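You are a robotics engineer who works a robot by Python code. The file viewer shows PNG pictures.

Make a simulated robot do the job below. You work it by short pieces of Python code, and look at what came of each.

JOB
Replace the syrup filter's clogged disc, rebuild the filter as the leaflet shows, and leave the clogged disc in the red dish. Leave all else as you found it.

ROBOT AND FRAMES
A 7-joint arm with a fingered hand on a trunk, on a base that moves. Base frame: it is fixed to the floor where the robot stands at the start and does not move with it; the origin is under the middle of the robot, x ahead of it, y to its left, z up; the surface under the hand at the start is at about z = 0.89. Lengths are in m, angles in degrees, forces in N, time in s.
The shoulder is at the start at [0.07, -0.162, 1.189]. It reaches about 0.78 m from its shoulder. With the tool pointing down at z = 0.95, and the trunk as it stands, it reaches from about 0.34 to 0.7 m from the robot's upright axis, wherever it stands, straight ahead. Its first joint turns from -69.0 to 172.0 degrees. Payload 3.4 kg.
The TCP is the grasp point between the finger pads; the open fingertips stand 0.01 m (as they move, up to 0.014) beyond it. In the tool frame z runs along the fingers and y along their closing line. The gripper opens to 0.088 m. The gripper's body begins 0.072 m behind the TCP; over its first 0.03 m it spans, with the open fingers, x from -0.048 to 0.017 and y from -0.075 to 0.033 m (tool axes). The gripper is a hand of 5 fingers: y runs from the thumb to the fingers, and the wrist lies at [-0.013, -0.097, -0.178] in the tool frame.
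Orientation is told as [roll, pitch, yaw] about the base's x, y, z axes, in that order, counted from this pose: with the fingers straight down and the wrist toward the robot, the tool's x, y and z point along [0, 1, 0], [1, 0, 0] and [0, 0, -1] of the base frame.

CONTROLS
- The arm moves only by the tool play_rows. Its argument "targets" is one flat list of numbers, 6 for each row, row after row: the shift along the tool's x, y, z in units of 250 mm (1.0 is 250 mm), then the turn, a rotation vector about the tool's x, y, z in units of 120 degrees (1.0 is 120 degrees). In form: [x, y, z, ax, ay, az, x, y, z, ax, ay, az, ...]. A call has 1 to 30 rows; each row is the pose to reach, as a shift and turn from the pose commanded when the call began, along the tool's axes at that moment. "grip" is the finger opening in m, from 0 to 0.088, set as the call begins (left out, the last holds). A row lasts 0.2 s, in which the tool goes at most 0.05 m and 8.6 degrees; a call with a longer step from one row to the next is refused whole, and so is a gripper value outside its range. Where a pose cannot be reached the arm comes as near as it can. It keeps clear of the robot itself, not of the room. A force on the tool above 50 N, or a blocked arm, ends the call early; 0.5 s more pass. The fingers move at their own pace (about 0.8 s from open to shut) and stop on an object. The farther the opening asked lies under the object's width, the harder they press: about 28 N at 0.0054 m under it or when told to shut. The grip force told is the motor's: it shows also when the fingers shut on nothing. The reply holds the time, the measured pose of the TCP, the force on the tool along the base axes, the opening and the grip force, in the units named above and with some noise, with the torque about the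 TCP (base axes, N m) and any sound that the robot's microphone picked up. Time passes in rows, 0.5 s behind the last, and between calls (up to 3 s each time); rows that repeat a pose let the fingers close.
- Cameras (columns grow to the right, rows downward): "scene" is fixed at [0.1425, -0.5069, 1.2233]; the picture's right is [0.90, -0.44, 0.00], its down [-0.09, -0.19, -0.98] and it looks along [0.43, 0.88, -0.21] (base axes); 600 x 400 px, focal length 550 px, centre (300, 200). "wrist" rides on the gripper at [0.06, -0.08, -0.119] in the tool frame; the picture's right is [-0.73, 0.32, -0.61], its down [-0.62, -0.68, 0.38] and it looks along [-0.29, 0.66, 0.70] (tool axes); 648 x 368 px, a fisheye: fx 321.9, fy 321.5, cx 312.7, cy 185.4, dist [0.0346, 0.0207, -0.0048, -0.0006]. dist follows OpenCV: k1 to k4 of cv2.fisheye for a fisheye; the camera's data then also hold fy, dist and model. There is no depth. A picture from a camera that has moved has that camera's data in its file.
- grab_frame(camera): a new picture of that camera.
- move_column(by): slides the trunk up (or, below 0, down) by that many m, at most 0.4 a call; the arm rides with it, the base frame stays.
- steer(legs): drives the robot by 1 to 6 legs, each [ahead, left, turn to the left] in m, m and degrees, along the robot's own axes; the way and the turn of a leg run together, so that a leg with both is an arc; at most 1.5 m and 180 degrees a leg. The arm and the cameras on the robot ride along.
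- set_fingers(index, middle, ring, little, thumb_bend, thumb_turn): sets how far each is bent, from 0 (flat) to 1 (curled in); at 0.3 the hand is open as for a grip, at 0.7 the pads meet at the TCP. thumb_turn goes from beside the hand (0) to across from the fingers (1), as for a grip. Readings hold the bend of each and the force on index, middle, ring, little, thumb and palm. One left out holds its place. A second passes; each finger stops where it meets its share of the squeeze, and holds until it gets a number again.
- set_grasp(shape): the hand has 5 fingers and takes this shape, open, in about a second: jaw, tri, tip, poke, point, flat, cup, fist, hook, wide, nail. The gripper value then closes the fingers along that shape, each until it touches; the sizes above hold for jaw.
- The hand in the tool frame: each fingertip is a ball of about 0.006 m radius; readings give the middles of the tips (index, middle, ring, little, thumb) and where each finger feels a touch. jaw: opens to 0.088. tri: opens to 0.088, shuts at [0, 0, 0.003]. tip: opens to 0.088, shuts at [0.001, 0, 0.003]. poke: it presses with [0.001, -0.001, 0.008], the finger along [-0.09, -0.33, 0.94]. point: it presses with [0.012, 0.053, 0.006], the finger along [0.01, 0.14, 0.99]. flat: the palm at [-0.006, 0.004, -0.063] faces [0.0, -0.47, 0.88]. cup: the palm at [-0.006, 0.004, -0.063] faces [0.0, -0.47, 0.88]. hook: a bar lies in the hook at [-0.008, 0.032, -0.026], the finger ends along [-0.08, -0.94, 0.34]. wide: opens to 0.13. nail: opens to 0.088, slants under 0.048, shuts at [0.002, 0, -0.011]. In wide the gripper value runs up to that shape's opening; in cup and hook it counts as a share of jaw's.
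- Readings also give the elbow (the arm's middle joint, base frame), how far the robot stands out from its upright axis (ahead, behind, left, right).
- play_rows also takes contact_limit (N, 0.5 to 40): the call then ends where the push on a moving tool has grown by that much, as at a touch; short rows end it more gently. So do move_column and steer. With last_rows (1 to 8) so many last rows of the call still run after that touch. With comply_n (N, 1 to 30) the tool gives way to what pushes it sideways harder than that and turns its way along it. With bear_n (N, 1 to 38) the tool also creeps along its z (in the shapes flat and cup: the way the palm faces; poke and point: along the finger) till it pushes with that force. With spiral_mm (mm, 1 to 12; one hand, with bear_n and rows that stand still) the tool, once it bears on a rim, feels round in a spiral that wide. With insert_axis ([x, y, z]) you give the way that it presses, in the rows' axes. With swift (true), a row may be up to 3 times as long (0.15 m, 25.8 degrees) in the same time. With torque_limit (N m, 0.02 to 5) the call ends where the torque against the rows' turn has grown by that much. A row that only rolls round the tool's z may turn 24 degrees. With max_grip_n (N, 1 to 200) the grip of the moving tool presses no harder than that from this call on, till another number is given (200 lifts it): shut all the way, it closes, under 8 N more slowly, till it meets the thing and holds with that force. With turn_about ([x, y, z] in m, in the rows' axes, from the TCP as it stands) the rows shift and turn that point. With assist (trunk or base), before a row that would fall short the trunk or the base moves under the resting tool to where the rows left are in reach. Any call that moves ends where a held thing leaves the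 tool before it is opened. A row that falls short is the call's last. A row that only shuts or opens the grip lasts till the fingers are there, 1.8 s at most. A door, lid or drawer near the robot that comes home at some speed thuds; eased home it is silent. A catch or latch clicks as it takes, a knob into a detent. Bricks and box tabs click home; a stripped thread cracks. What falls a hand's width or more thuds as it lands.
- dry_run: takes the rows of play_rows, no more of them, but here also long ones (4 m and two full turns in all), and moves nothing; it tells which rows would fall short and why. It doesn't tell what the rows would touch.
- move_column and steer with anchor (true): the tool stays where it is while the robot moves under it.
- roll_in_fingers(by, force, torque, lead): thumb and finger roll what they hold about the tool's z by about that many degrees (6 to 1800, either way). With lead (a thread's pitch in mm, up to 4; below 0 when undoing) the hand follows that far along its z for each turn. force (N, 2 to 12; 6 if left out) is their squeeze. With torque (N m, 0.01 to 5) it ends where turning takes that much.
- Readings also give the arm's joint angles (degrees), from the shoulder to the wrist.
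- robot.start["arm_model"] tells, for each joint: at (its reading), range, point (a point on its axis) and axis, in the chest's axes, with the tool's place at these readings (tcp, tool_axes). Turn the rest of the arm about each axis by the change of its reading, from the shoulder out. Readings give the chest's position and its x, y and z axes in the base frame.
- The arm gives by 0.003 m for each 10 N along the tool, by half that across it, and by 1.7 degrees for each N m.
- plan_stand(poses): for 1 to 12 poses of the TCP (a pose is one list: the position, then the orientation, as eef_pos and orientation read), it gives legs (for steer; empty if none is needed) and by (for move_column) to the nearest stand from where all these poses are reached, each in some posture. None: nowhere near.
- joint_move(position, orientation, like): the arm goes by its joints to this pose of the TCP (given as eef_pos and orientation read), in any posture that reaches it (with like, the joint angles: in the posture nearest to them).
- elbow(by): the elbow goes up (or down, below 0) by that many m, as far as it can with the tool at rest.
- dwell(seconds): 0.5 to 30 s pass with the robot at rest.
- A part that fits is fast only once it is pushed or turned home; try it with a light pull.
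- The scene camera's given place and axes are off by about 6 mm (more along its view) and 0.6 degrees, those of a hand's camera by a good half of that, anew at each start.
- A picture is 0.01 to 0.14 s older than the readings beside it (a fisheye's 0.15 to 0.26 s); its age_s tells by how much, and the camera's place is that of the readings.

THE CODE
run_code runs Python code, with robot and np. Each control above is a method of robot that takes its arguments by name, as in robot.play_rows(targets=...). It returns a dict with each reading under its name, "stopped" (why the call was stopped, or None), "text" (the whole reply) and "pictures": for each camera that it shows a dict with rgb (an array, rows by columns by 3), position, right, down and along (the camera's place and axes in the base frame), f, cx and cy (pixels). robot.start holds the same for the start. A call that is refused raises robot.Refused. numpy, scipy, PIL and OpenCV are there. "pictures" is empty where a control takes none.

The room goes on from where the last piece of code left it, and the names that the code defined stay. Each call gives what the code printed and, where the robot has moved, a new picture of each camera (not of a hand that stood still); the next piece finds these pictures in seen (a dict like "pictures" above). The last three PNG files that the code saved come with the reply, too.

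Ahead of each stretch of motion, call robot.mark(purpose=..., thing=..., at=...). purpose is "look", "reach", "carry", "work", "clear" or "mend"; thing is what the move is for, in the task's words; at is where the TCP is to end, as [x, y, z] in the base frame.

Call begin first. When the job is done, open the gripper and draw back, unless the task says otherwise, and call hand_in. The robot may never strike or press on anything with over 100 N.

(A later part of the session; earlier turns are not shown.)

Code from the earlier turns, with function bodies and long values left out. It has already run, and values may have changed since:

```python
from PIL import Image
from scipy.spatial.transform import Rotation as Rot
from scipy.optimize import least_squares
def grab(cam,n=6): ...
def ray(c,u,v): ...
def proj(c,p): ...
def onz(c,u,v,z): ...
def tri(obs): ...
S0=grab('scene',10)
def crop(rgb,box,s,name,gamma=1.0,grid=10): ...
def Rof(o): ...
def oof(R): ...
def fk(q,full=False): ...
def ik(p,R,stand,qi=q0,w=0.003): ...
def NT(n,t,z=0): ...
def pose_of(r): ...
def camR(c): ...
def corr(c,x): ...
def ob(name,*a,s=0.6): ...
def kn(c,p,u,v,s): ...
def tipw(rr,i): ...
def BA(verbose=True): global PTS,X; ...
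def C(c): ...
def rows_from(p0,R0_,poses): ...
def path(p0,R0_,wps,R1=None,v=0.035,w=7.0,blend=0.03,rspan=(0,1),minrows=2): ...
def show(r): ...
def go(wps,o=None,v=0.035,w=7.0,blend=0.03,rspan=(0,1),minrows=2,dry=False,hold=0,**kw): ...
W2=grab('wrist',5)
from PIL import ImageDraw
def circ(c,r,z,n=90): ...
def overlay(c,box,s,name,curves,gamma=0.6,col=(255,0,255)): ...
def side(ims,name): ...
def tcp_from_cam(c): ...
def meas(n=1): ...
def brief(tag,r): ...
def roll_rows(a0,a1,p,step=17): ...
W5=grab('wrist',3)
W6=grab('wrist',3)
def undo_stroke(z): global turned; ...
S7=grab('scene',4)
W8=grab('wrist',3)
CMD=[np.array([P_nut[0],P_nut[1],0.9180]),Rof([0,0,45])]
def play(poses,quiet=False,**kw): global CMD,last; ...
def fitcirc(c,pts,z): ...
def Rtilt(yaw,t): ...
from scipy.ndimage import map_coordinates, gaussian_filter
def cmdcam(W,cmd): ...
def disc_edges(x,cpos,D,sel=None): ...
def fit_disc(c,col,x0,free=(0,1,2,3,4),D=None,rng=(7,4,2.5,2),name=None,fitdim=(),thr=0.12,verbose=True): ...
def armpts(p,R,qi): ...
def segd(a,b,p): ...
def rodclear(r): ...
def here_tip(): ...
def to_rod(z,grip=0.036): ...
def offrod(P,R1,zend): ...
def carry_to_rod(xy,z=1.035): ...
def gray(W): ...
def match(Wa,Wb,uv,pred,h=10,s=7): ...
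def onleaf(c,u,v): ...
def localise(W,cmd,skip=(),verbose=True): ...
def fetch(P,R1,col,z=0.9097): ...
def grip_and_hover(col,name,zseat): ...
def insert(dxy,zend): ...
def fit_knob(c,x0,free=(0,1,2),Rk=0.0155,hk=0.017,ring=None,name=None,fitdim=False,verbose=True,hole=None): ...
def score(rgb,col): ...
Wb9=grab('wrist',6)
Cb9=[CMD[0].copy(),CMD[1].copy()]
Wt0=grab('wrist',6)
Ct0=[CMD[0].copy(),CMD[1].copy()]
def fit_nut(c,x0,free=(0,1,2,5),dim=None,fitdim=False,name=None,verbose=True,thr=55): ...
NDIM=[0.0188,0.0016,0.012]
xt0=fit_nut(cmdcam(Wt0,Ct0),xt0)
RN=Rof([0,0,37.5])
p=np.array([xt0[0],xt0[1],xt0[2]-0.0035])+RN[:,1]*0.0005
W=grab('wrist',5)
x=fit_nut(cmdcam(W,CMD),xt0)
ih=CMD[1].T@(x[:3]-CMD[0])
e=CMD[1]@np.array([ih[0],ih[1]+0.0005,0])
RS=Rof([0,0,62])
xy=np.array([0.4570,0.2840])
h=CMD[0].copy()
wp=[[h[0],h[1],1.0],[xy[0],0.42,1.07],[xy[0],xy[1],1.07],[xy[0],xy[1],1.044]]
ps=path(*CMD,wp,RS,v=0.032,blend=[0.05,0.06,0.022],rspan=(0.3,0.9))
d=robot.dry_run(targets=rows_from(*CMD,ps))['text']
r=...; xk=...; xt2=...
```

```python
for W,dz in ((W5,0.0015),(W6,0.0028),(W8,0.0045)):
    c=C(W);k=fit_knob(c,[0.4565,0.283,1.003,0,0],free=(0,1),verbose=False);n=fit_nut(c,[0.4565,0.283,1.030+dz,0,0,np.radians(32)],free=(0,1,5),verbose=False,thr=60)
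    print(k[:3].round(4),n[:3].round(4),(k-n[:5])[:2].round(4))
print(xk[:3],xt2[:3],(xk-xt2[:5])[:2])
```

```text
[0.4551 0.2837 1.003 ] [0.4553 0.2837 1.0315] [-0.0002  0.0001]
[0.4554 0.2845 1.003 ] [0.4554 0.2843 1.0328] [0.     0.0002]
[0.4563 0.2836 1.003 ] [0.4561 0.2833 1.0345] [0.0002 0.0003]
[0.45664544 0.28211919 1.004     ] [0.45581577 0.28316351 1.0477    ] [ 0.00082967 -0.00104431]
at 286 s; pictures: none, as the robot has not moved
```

```python
xy=CMD[0][:2]+[0.0011,-0.0011]
r=go([[*xy,1.0415],[*xy,1.026]],v=0.003,blend=0.001,contact_limit=2.5)
print(CMD[0])
St3=grab('scene',5);Wt3=grab('wrist',5)
side([crop(s['rgb'],(225,185,285,245),12,None,0.5) for s in (S7,St3)],'c.png')
```

```text
time: 287.7 | eef_pos: [0.4573, 0.2836, 1.03] | orientation: [0.0, 0.0, 61.8] | ft_force: [-0.1, 0.9, 1.3] | moment: [0.01, -0.01, 0.02] | opening: 0.0315 | grasp_force: 10.8 | bend: [0.55, 1.0, 1.0, 1.0, 0.55, 1.0] | finger forces: [11.1, 0.1, 0.1, 0.0, 10.2, 0.0] | fingertips: [[-0.0002, 0.0215, 0.0034], [-0.0068, -0.0015, -0.0481], [-0.0206, -0.0049, -0.0547], [-0.0311, -0.0046, -0.0591], [0.0003, -0.0218, 0.002]] | touch: [[-0.0002, 0.0173, 0.0036], -, -, -, [0.001, -0.0175, 0.0029]] | joint angles: [93.5, 60.8, -89.2, 116.3, -98.3, 57.4, -160.7] | joints allow a turn about the tool's z of: [130.0, 0.0] | stopped in row 8: the force on the tool changed by as much as was asked; the commanded pose now lies on the row's line, as far along as the tool got
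[0.4581     0.2829     1.02965935]
at 288 s; pictures: scene, wrist, c.png
```

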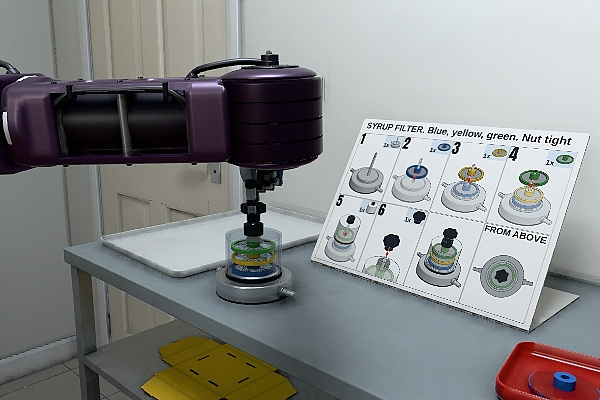

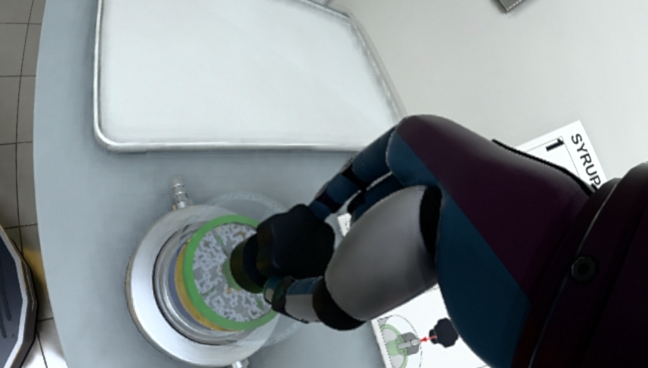

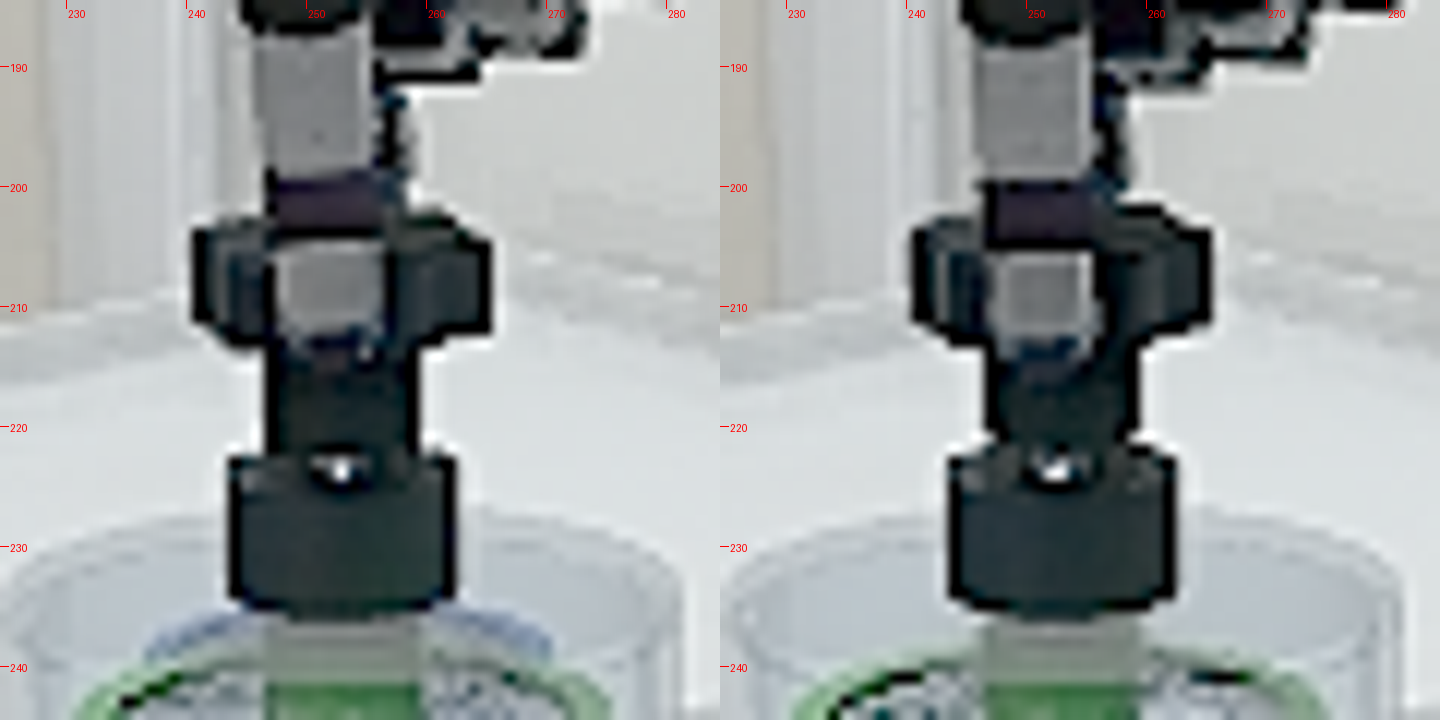

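```python
robot.mark(purpose="work",thing="nut (screw it tight)",at=[0.4565,0.2832,1.026])
A=np.array([0.4581,0.2829]);B=np.array([0.4561,0.2834]);z0=CMD[0][2]
n=16;ps=[]
for k in range(1,n+1):
    t=k/n;ps.append((np.array([*(A+(B-A)*t),z0-0.0008*min(1,k/2)-0.0004*t]),Rof([0,0,62-120*t])))
r=play(ps+[ps[-1]]*2,torque_limit=0.25,quiet=True);brief('stroke 1',r);done=120
Wt4=grab('wrist',5);St4=grab('scene',5);c=cmdcam(Wt4,CMD)
k=fit_knob(c,[0.4555,0.2838,1.004,0,0],free=(0,1));x=fit_nut(c,[k[0],k[1],1.0345,0,0,np.radians(-88)],free=(2,5),name='a.png',thr=60)
side([crop(s['rgb'],(225,185,285,245),12,None,0.5) for s in (St3,St4)],'c.png')
```

```text
stroke 1 None t 291.4 cmd [0.4561 0.2834 1.0285] eef [0.4549, 0.2832, 1.0281] cam [0.4556 0.2825 1.0297] [  0.3  -0.2 -57.8] F [-0.5, -2.41, 1.01] M [0.01, 0.0, 0.02] op 0.0316 11.2 tips [-0.0002, 0.0215, 0.0034] [0.0003, -0.0218, 0.002]
knob top [0.4564 0.2865 1.004 ] tilt [0. 0.] n 23 0 res 0.19 [0.0155 0.017 ]
nut top [0.4564 0.2865 1.0344] tilt [0. 0.] lobe 31.5 n 41 res 0.32 [0.0188 0.0016 0.012 ]
at 291 s; pictures: scene, wrist, a.png, c.png
```

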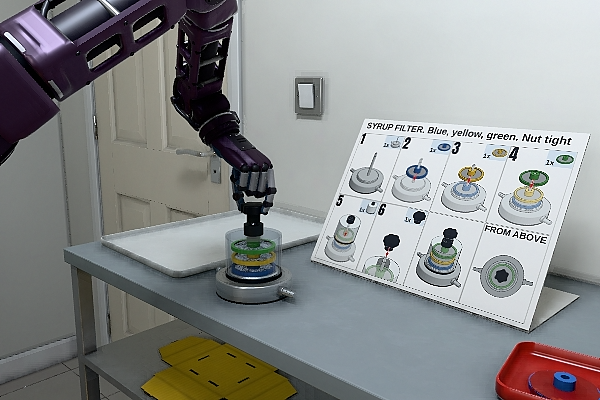

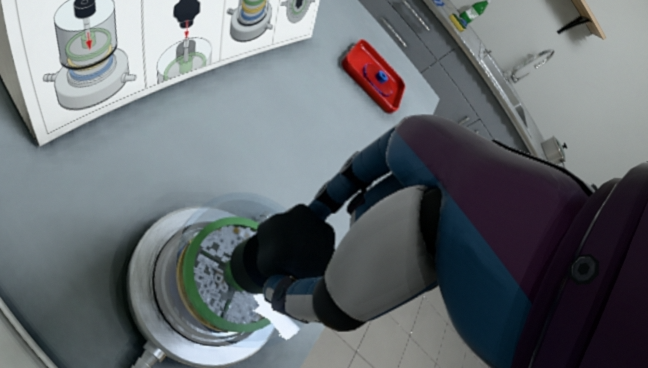

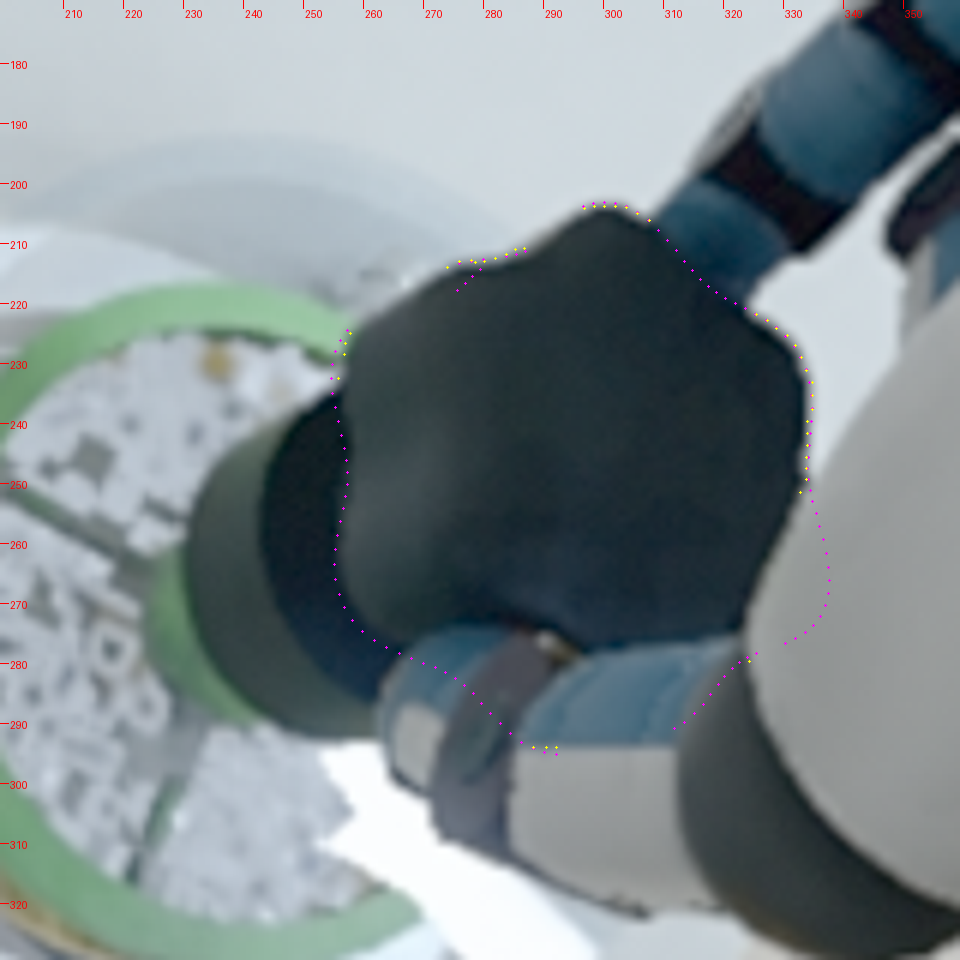

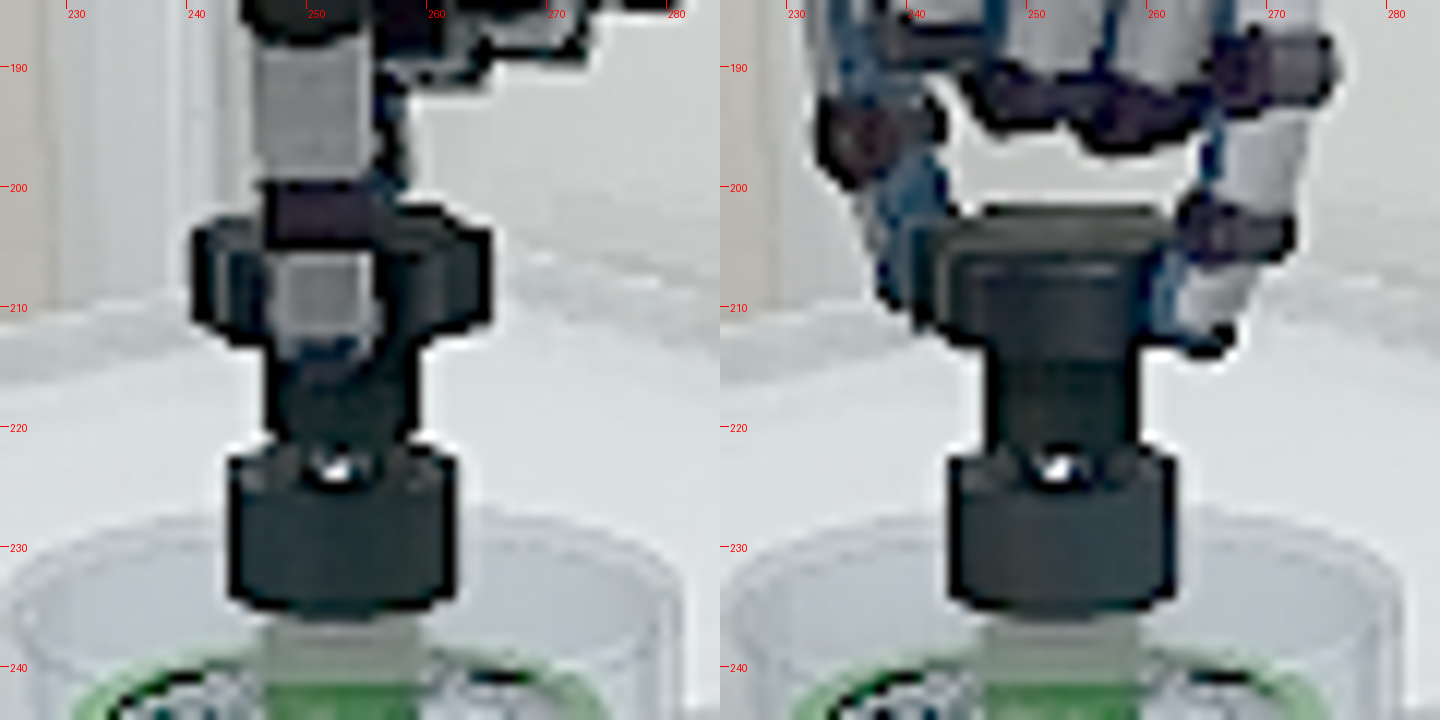

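```python
PA=np.array([0.4565,0.2827])
def ztop(done): return 1.0303-1.25e-3*done/360
def do_stroke(step=17,tl=0.2,a1=-58,g=10,pull=False):
    global done
    p=np.array([*PA,ztop(done)]);a0=oof(CMD[1])[2]
    r=play([(p,CMD[1])]*2+roll_rows(a0,62,p,step=20),quiet=True,grip=0.05)
    r=play([tuple(CMD)],quiet=True,grip=0,max_grip_n=g)
    p2=p-[0,0,0.001]
    ps=[(p2,CMD[1])]+roll_rows(62,a1,p2,step=step)
    if pull: ps+=[(p+[0,0,0.0025],ps[-1][1])]*3
    r=play(ps,quiet=True,torque_limit=tl)
    done+=62-r['orientation'][2];brief(f'stroke {done:.0f}',r);return r
r=do_stroke()
if not r['stopped']: r=do_stroke(pull=True)
St5=grab('scene',5)
side([crop(s['rgb'],(225,185,285,245),12,None,0.5) for s in (St4,St5)],'c.png')
```

```text
stroke 240 None t 297.4 cmd [0.4565 0.2827 1.0289] eef [0.4568, 0.2842, 1.0294] cam [0.4565 0.2822 1.0292] [  0.3   0.  -57.9] F [0.5, 1.4, 2.0] M [0.02, -0.01, 0.02] op 0.0317 9.7 tips [0.0008, 0.0213, 0.003] [-0.0004, -0.0229, 0.002]
stroke 360 None t 304.4 cmd [0.4565 0.2827 1.032 ] eef [0.4554, 0.2839, 1.0294] cam [0.4552 0.2818 1.0295] [  0.2  -0.  -58. ] F [0.5, 1.95, -3.73] M [0.06, 0.03, 0.05] op 0.0304 10.1 tips [0.0003, 0.021, 0.0032] [0.0006, -0.0233, 0.0025]
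at 304 s; pictures: scene, wrist, c.png
```

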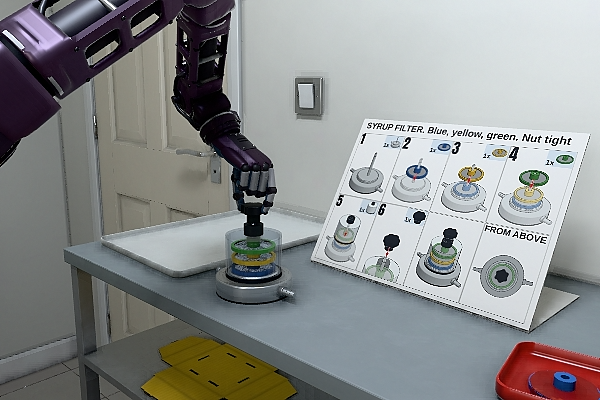

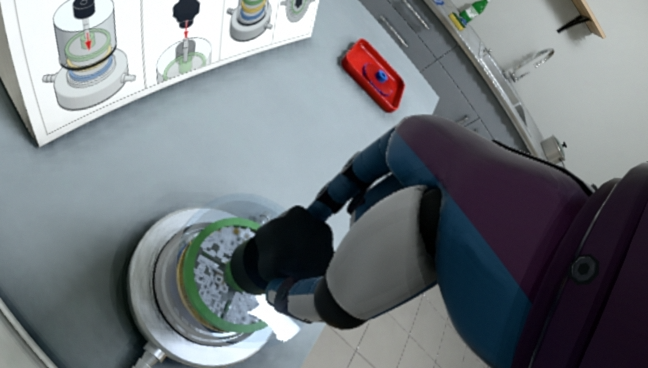

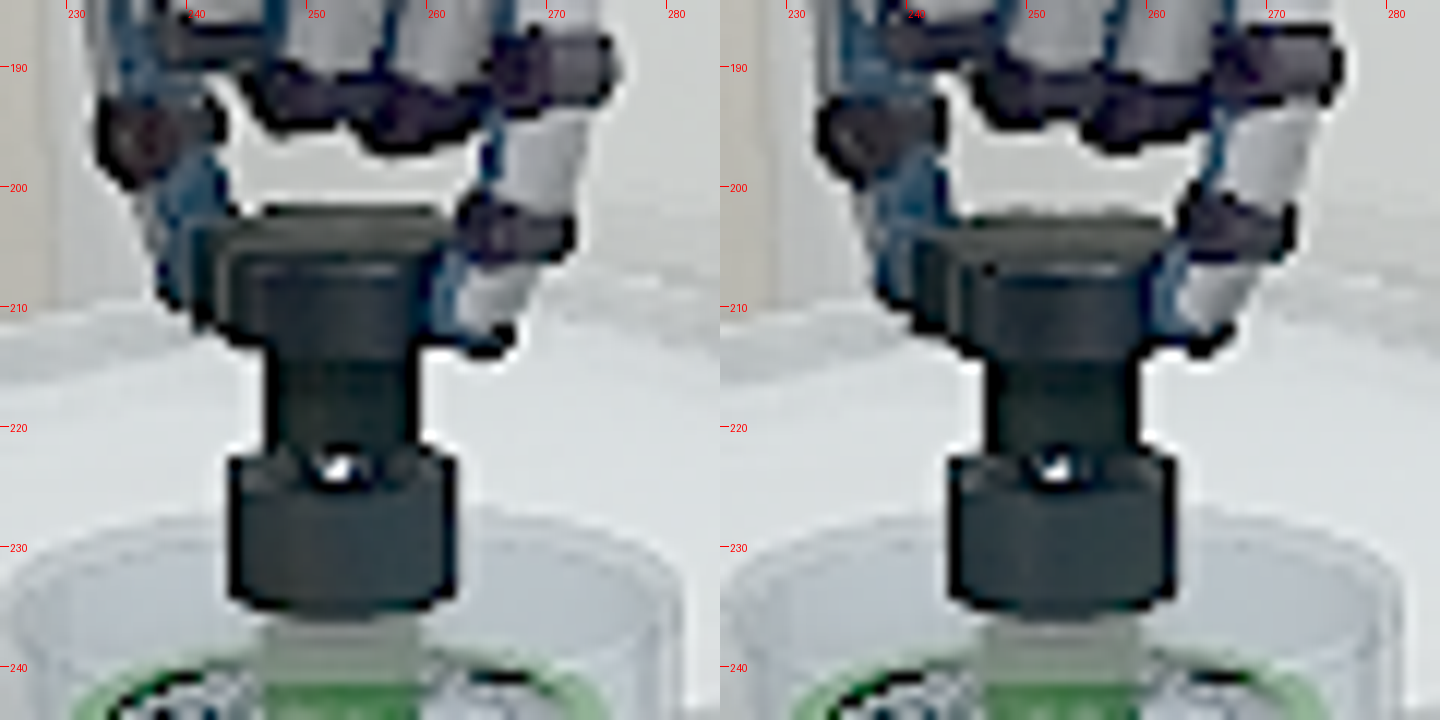

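```python
PA=np.array([0.4566,0.2830])
for i in range(7):
    r=do_stroke()
    if r['stopped']: break
St6=grab('scene',5)
side([crop(s['rgb'],(225,185,285,245),12,None,0.5) for s in (S0,St6)],'c.png')
```

```text
stroke 480 None t 310.8 cmd [0.4566 0.283  1.0281] eef [0.4558, 0.2828, 1.0294] cam [0.4542 0.283  1.0278] [  0.3  -0.1 -57.9] F [0.0, 0.5, 0.8] M [-0.01, 0.03, 0.06] op 0.0321 4.5 tips [-0.0007, 0.022, 0.0022] [-0.0004, -0.0227, 0.0038]
stroke 600 None t 317.3 cmd [0.4566 0.283  1.0276] eef [0.4554, 0.2838, 1.0274] cam [0.4545 0.2839 1.0288] [  0.1   0.2 -58.3] F [0.1, 0.4, 2.3] M [-0.03, 0.0, 0.02] op 0.0323 9.6 tips [-0.0003, 0.0214, 0.0027] [-0.0002, -0.022, 0.0029]
stroke 720 None t 324.2 cmd [0.4566 0.283  1.0272] eef [0.4573, 0.2839, 1.0285] cam [0.4542 0.2828 1.0272] [  0.3   0.  -58. ] F [0.2, 0.9, 3.2] M [0.06, 0.02, 0.02] op 0.0317 9.6 tips [-0.0003, 0.0217, 0.0035] [0.0013, -0.0224, 0.0038]
stroke 840 None t 330.9 cmd [0.4566 0.283  1.0268] eef [0.4549, 0.2838, 1.027] cam [0.4556 0.2831 1.0282] [  0.4   0.1 -58. ] F [0.6, 1.3, 2.3] M [-0.01, -0.02, 0.08] op 0.0315 10.3 tips [-0.0004, 0.0218, 0.0033] [0.0014, -0.022, 0.0027]
stroke 960 None t 337.5 cmd [0.4566 0.283  1.0264] eef [0.4553, 0.2836, 1.0267] cam [0.4559 0.2818 1.0265] [  0.3   0.  -58.1] F [-0.9, 0.1, 1.0] M [-0.01, -0.03, 0.02] op 0.0317 9.8 tips [0.0003, 0.0214, 0.0029] [-0.0002, -0.0231, 0.0021]
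stroke 1081 None t 344.5 cmd [0.4566 0.283  1.026 ] eef [0.4548, 0.2835, 1.0254] cam [0.456  0.2828 1.0269] [  0.2  -0.2 -58.2] F [-0.1, 0.8, 1.1] M [0.01, -0.02, 0.06] op 0.0329 9.8 tips [0.0005, 0.022, 0.0028] [0.0012, -0.0217, 0.0024]
stroke 1200 None t 351.7 cmd [0.4566 0.283  1.0255] eef [0.4553, 0.2823, 1.0263] cam [0.4557 0.2831 1.0265] [  0.1  -0.1 -57.7] F [-0.8, -1.0, 1.5] M [0.04, 0.0, 0.06] op 0.0329 9.6 tips [0.0002, 0.0222, 0.0028] [0.0002, -0.0226, 0.002]
at 352 s; pictures: scene, wrist, c.png
```

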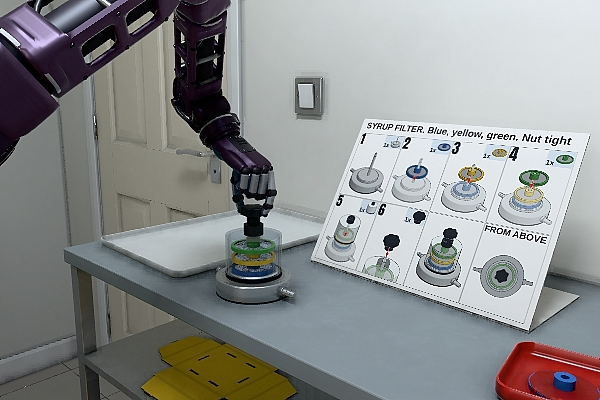

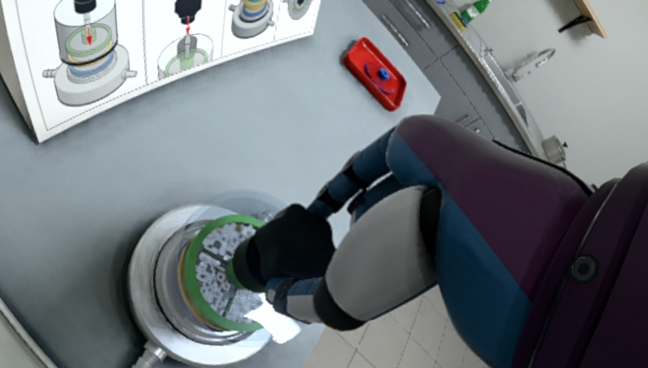

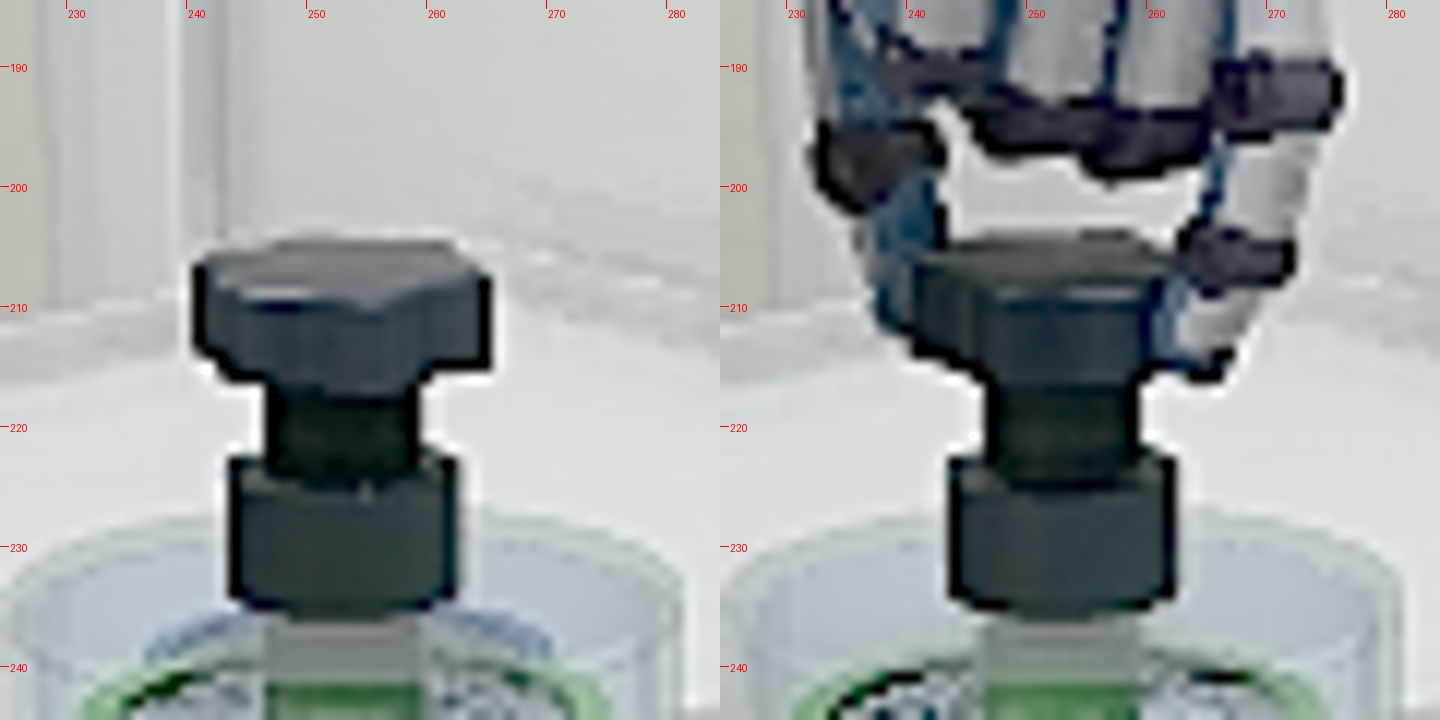

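```python
for i in range(3):
    r=do_stroke(step=8,tl=0.2,g=18)
    if r['stopped']: break
print(r['text'])
St7=grab('scene',5);Wt7=grab('wrist',5)
side([crop(s['rgb'],(205,185,305,310),7,None,0.6) for s in (S0,St7)],'c.png')
```

```text
stroke 1320 None t 360.3 cmd [0.4566 0.283  1.0251] eef [0.4558, 0.2836, 1.0272] cam [0.4552 0.2826 1.026 ] [  0.5  -0.2 -57.9] F [-3.3, 1.3, 0.0] M [-0.01, 0.0, 0.07] op 0.0307 18.1 tips [0.0019, 0.0207, 0.0028] [0.001, -0.0218, 0.0035]
stroke 1440 None t 368.1 cmd [0.4566 0.283  1.0247] eef [0.4558, 0.283, 1.0255] cam [0.4547 0.2819 1.0253] [  0.2  -0.1 -57.6] F [-0.4, 1.7, 1.6] M [0.02, 0.0, 0.04] op 0.0317 8.0 tips [-0.0003, 0.0218, 0.003] [-0.0008, -0.0214, 0.0021]
stroke 1515 stopped in row 11: the torque grew by the amount asked; the commanded pose is now the measured one t 375.1 cmd [0.4561 0.2828 1.0252] eef [0.4554, 0.2828, 1.0251] cam [0.4569 0.2829 1.0253] [  0.1  -0.1 -12.7] F [0.2, -0.3, -0.4] M [0.01, -0.02, 0.24] op 0.029 17.7 tips [0.0033, 0.0218, 0.0042] [-0.0017, -0.022, 0.002]
time: 375.1
eef_pos: [0.4554, 0.2828, 1.0251]
orientation: [0.0, 0.0, -12.7]
ft_force: [0.2, -0.3, -0.4]
moment: [0.01, -0.02, 0.24]
opening: 0.029
grasp_force: 17.7
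shape: tip
bend: [0.56, 1.0, 1.0, 1.0, 0.6, 1.0]
finger forces: [17.6, 0.0, 0.0, 0.0, 17.7, 0.0]
fingertips: [[0.0033, 0.0218, 0.0042], [-0.0078, -0.0023, -0.0485], [-0.0206, -0.0045, -0.0547], [-0.031, -0.0052, -0.0591], [-0.0017, -0.022, 0.002]]
touch: [[0.0026, 0.0192, 0.0042], -, -, -, [-0.0011, -0.018, 0.0022]]
joint angles: [127.0, 32.5, -132.4, 121.5, -107.8, 74.8, -57.8]
elbow: [0.348, 0.064, 1.3309]
joints allow a turn about the tool's z of: [60.0, -70.0]
trunk travel left (down, up): [-0.67, 0.27]
robot x, y, heading: [-0.0436, 0.2371, 22.3]
stands out: [0.523, 0.261, 0.261, 0.385]
chest position: [-0.0454, 0.2348, 1.1831]
chest axes: [[0.9237, 0.3831, -0.0007], [-0.3831, 0.9237, 0.0013], [0.0011, -0.0009, 1.0]]
stopped in row 11: the torque grew by the amount asked; the commanded pose is now the measured one
at 375 s; pictures: scene, wrist, c.png
```

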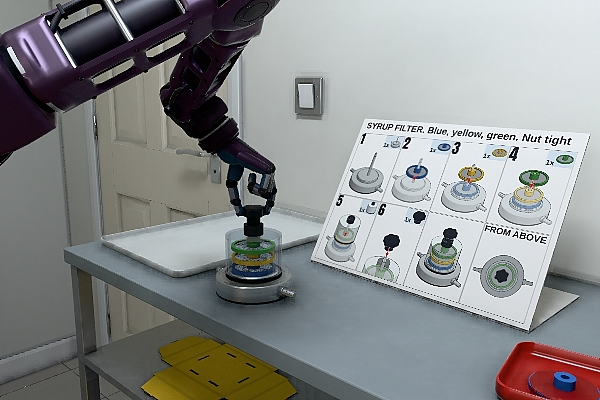

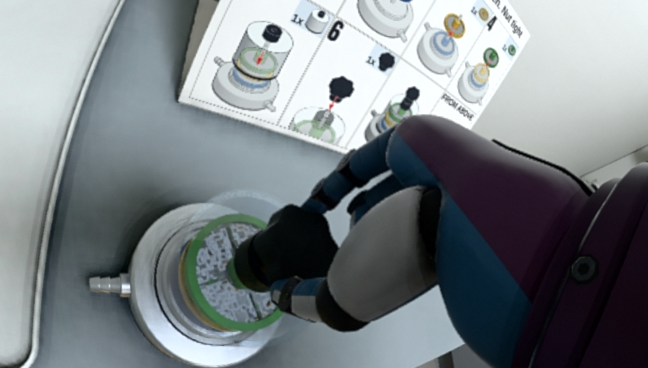

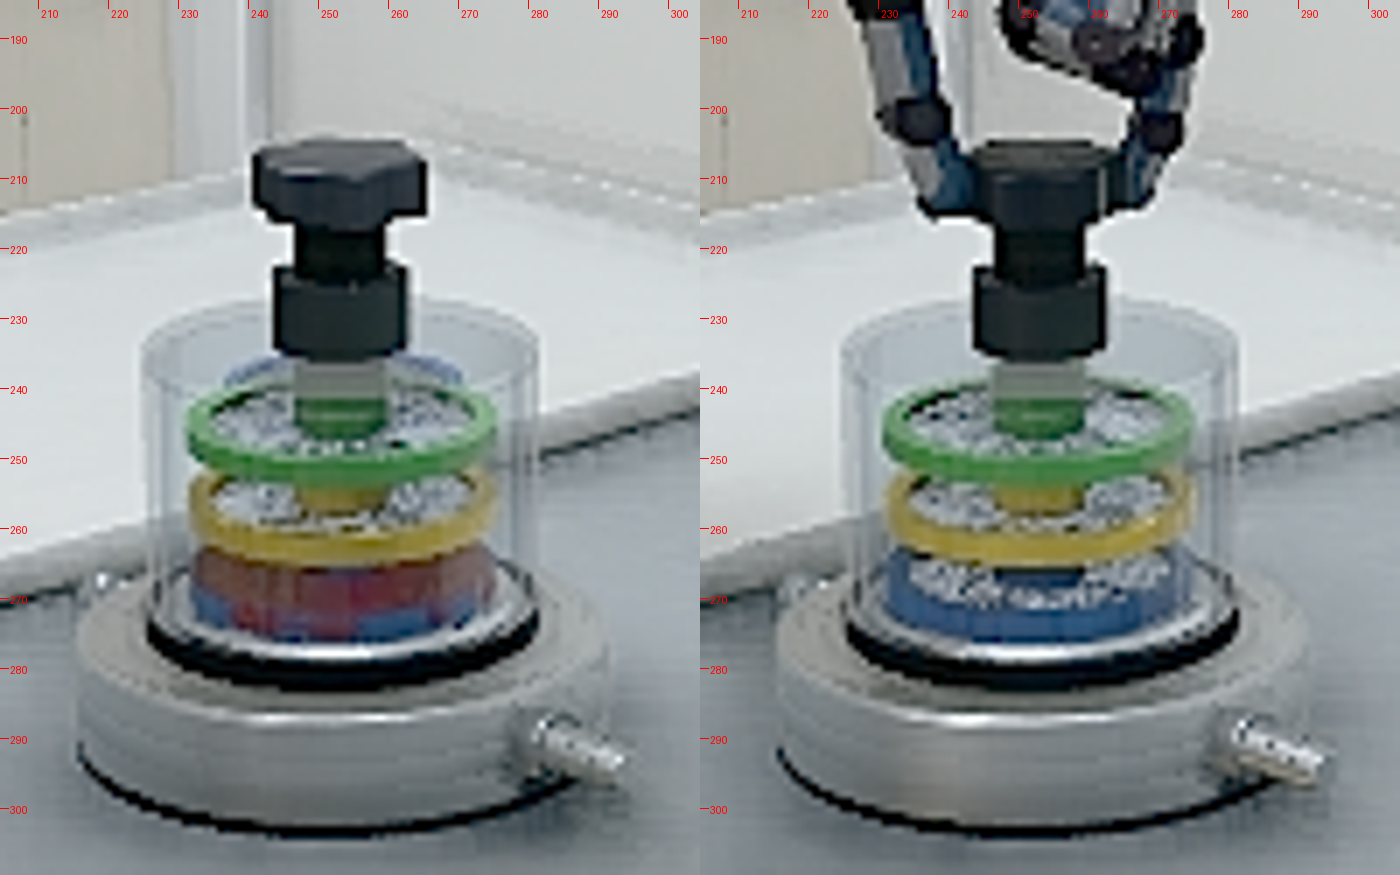

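```python
def nutang(W):
    c=C(W);x=fit_nut(c,[0.4555,0.2845,1.0295,0,0,np.radians(24)],free=(0,1,5),thr=60,name='a.png');return x
nutang(Wt7)
ps=[(CMD[0].copy(),CMD[1]@Rot.from_euler('z',a,degrees=True).as_matrix()) for a in (1.3,2.6,4,4,4)]
r=play(ps,quiet=True,torque_limit=0.16);brief('snug',r);print(r['finger forces'],[l for l in r['text'].split('\n') if 'sound' in l or 'heard' in l])
Wt8=grab('wrist',5);nutang(Wt8)
```

```text
nut top [0.4561 0.2839 1.0295] tilt [0. 0.] lobe 38.4 n 45 res 0.36 [0.0188 0.0016 0.012 ]
snug None t 376.5 cmd [0.4561 0.2828 1.0252] eef [0.4557, 0.283, 1.0249] cam [0.4565 0.283  1.0239] [  0.1  -0.  -16.3] F [0.38, 0.28, 1.51] M [0.01, -0.01, 0.35] op 0.0285 17.8 tips [0.0009, 0.021, 0.0025] [-0.0006, -0.0219, 0.0024]
[18.4, 0.0, 0.0, 0.1, 18.4, 0.0] []
nut top [0.4542 0.2847 1.0295] tilt [0. 0.] lobe 33.5 n 49 res 0.26 [0.0188 0.0016 0.012 ]
at 377 s; pictures: scene, wrist, a.png
```

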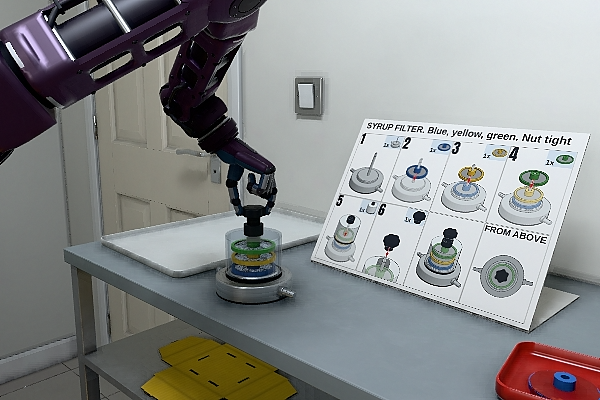

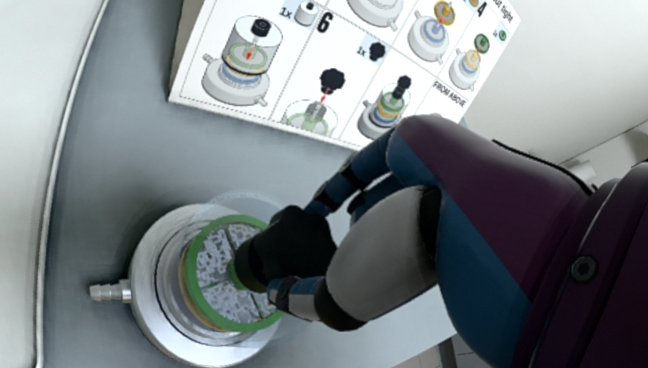

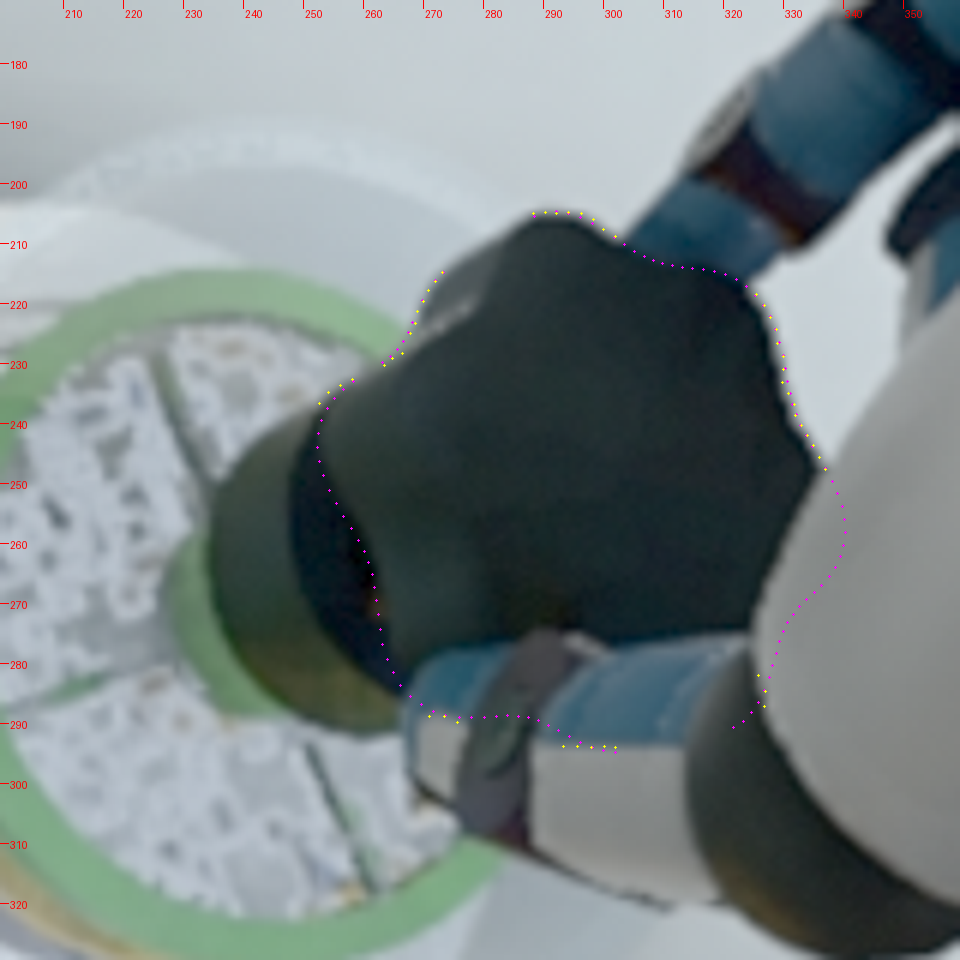

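```python
robot.mark(purpose="clear",thing="nut",at=[0.41,0.26,1.15])
r=play([tuple(CMD)],grip=0.07,quiet=True);brief('open',r)
Wt9=grab('wrist',5);nutang(Wt9)
h=CMD[0].copy()
r=go([[h[0],h[1],1.09],[0.41,0.26,1.15]],[0,0,0],v=0.03,blend=0.04,rspan=(0.3,1),grip=0.088,hold=2)
Wf=grab('wrist',6);Sf=grab('scene',8)
fit_nut(C(Wf),[0.4555,0.2845,1.0295,0,0,np.radians(35)],free=(0,1,5),thr=70)
side([crop(s['rgb'],(205,185,305,310),7,None,0.7) for s in (S0,Sf)],'c.png')
side([crop(s['rgb'],(0,100,600,400),1,None,1,0) for s in (S0,Sf)],'b.png')
df=np.abs(S0['rgb']-Sf['rgb']).max(2);Image.fromarray(np.clip(df*4,0,255).astype(np.uint8)).resize((1200,800)).save('a.png')
```

```text
open None t 378.0 cmd [0.4561 0.2828 1.0252] eef [0.457, 0.2835, 1.0247] cam [0.4559 0.2826 1.0255] [  0.1   0.1 -16.9] F [0.19, 0.16, 0.45] M [0.01, 0.0, -0.01] op 0.0715 0.0 tips [-0.0001, 0.0413, 0.004] [0.0001, -0.042, 0.0024]
nut top [0.4557 0.2827 1.0295] tilt [0. 0.] lobe 35.4 n 59 res 0.28 [0.0188 0.0016 0.012 ]
time: 379.8 | eef_pos: [0.4097, 0.2604, 1.1503] | orientation: [-0.1, -0.3, -0.2] | ft_force: [0.0, 0.2, -0.4] | mean force: [0.12, -0.17, -0.12] | moment: [0.0, -0.02, 0.02] | opening: 0.0775 | grasp_force: 0.0 | bend: [0.31, 0.93, 0.95, 0.96, 0.34, 0.98] | finger forces: [0.0, 0.0, 0.1, 0.0, 0.0, 0.1] | fingertips: [[-0.0001, 0.049, 0.0019], [-0.0069, -0.0037, -0.0397], [-0.021, -0.0058, -0.0464], [-0.0313, -0.0074, -0.0517], [-0.0002, -0.0494, 0.0008]] | joint angles: [151.1, 39.9, -130.2, 128.1, -89.7, 73.8, -80.3] | joints allow a turn about the tool's z of: [50.0, -70.0]
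nut top [0.4554 0.2831 1.0295] tilt [0. 0.] lobe 34.9 n 86 res 0.2 [0.0188 0.0016 0.012 ]
at 385 s; pictures: scene, wrist, c.png, b.png, a.png
```

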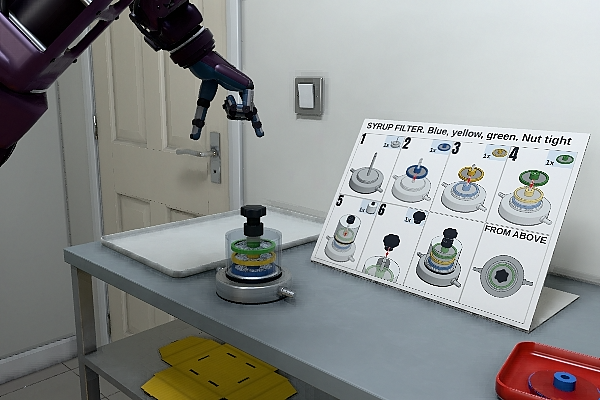

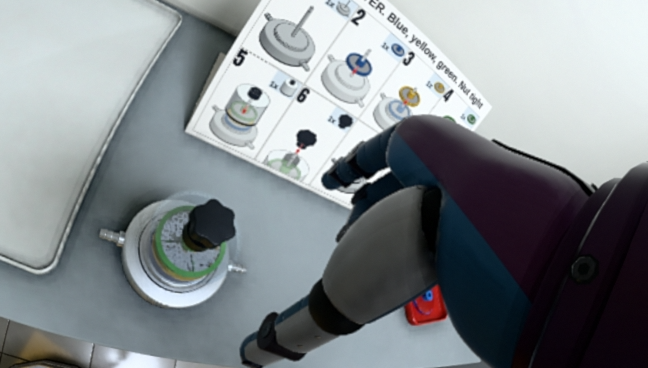

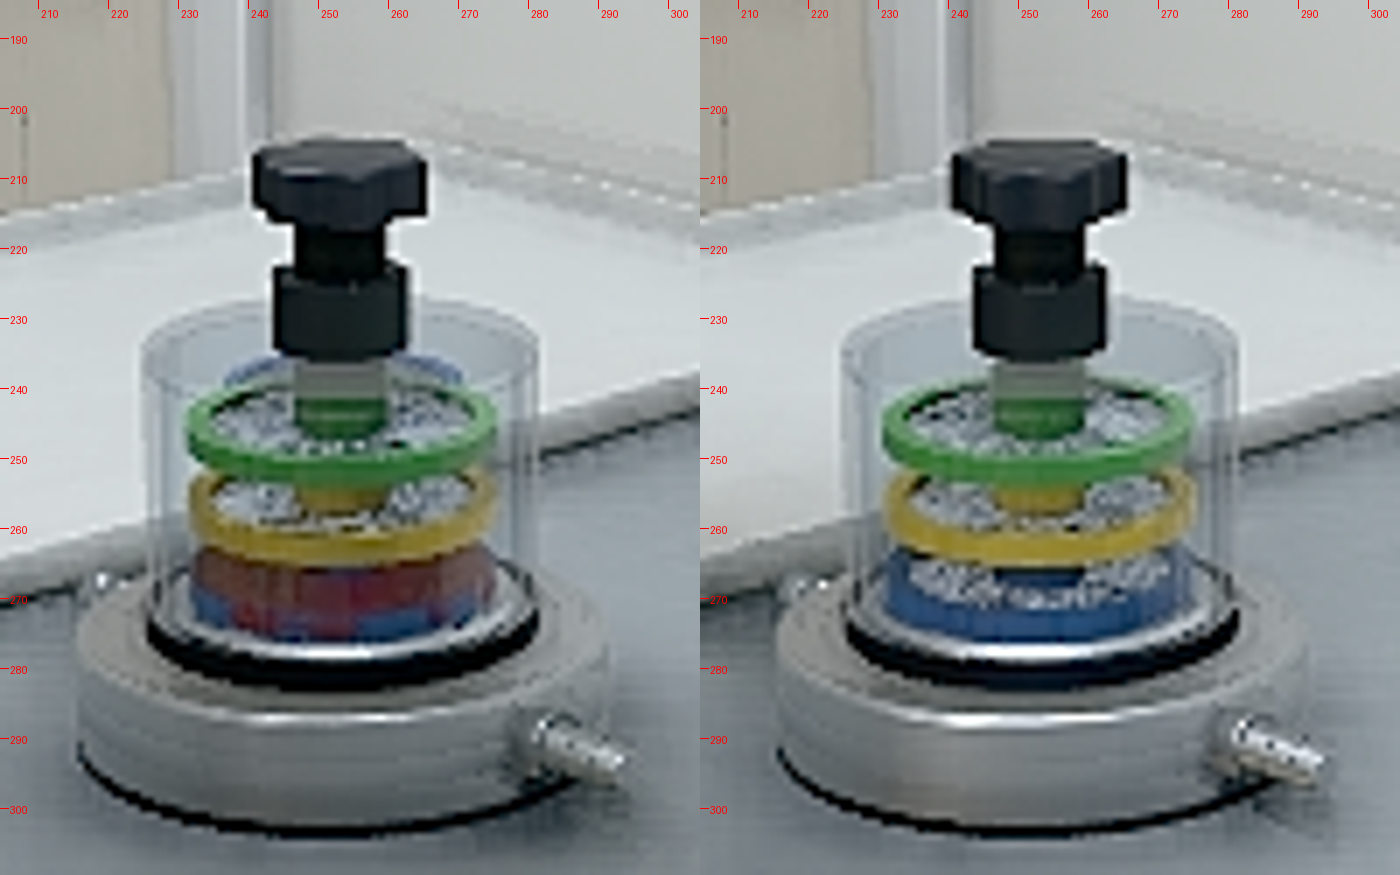

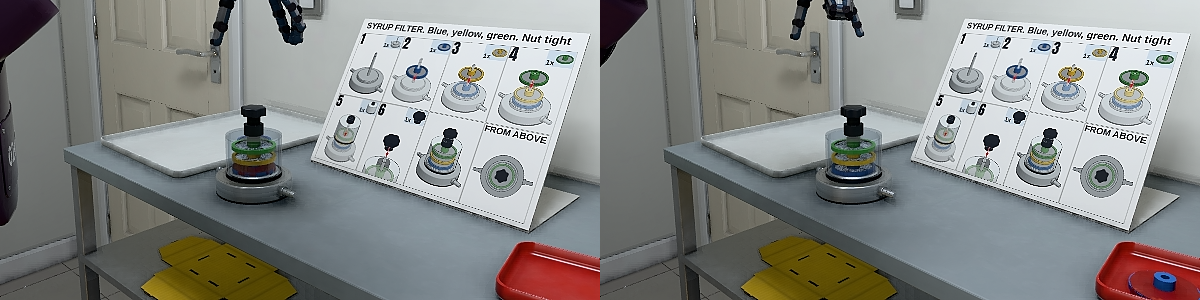

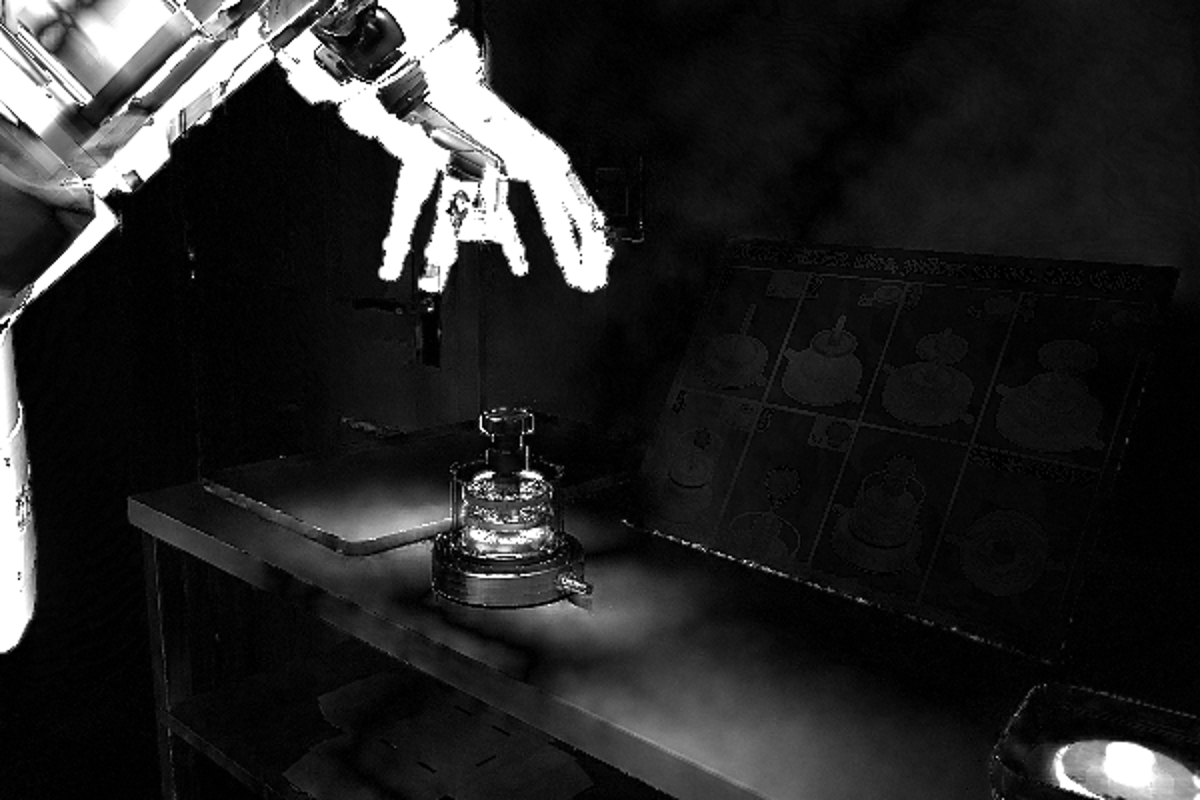

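Request:
hand_in()

```text
Handed in.
```

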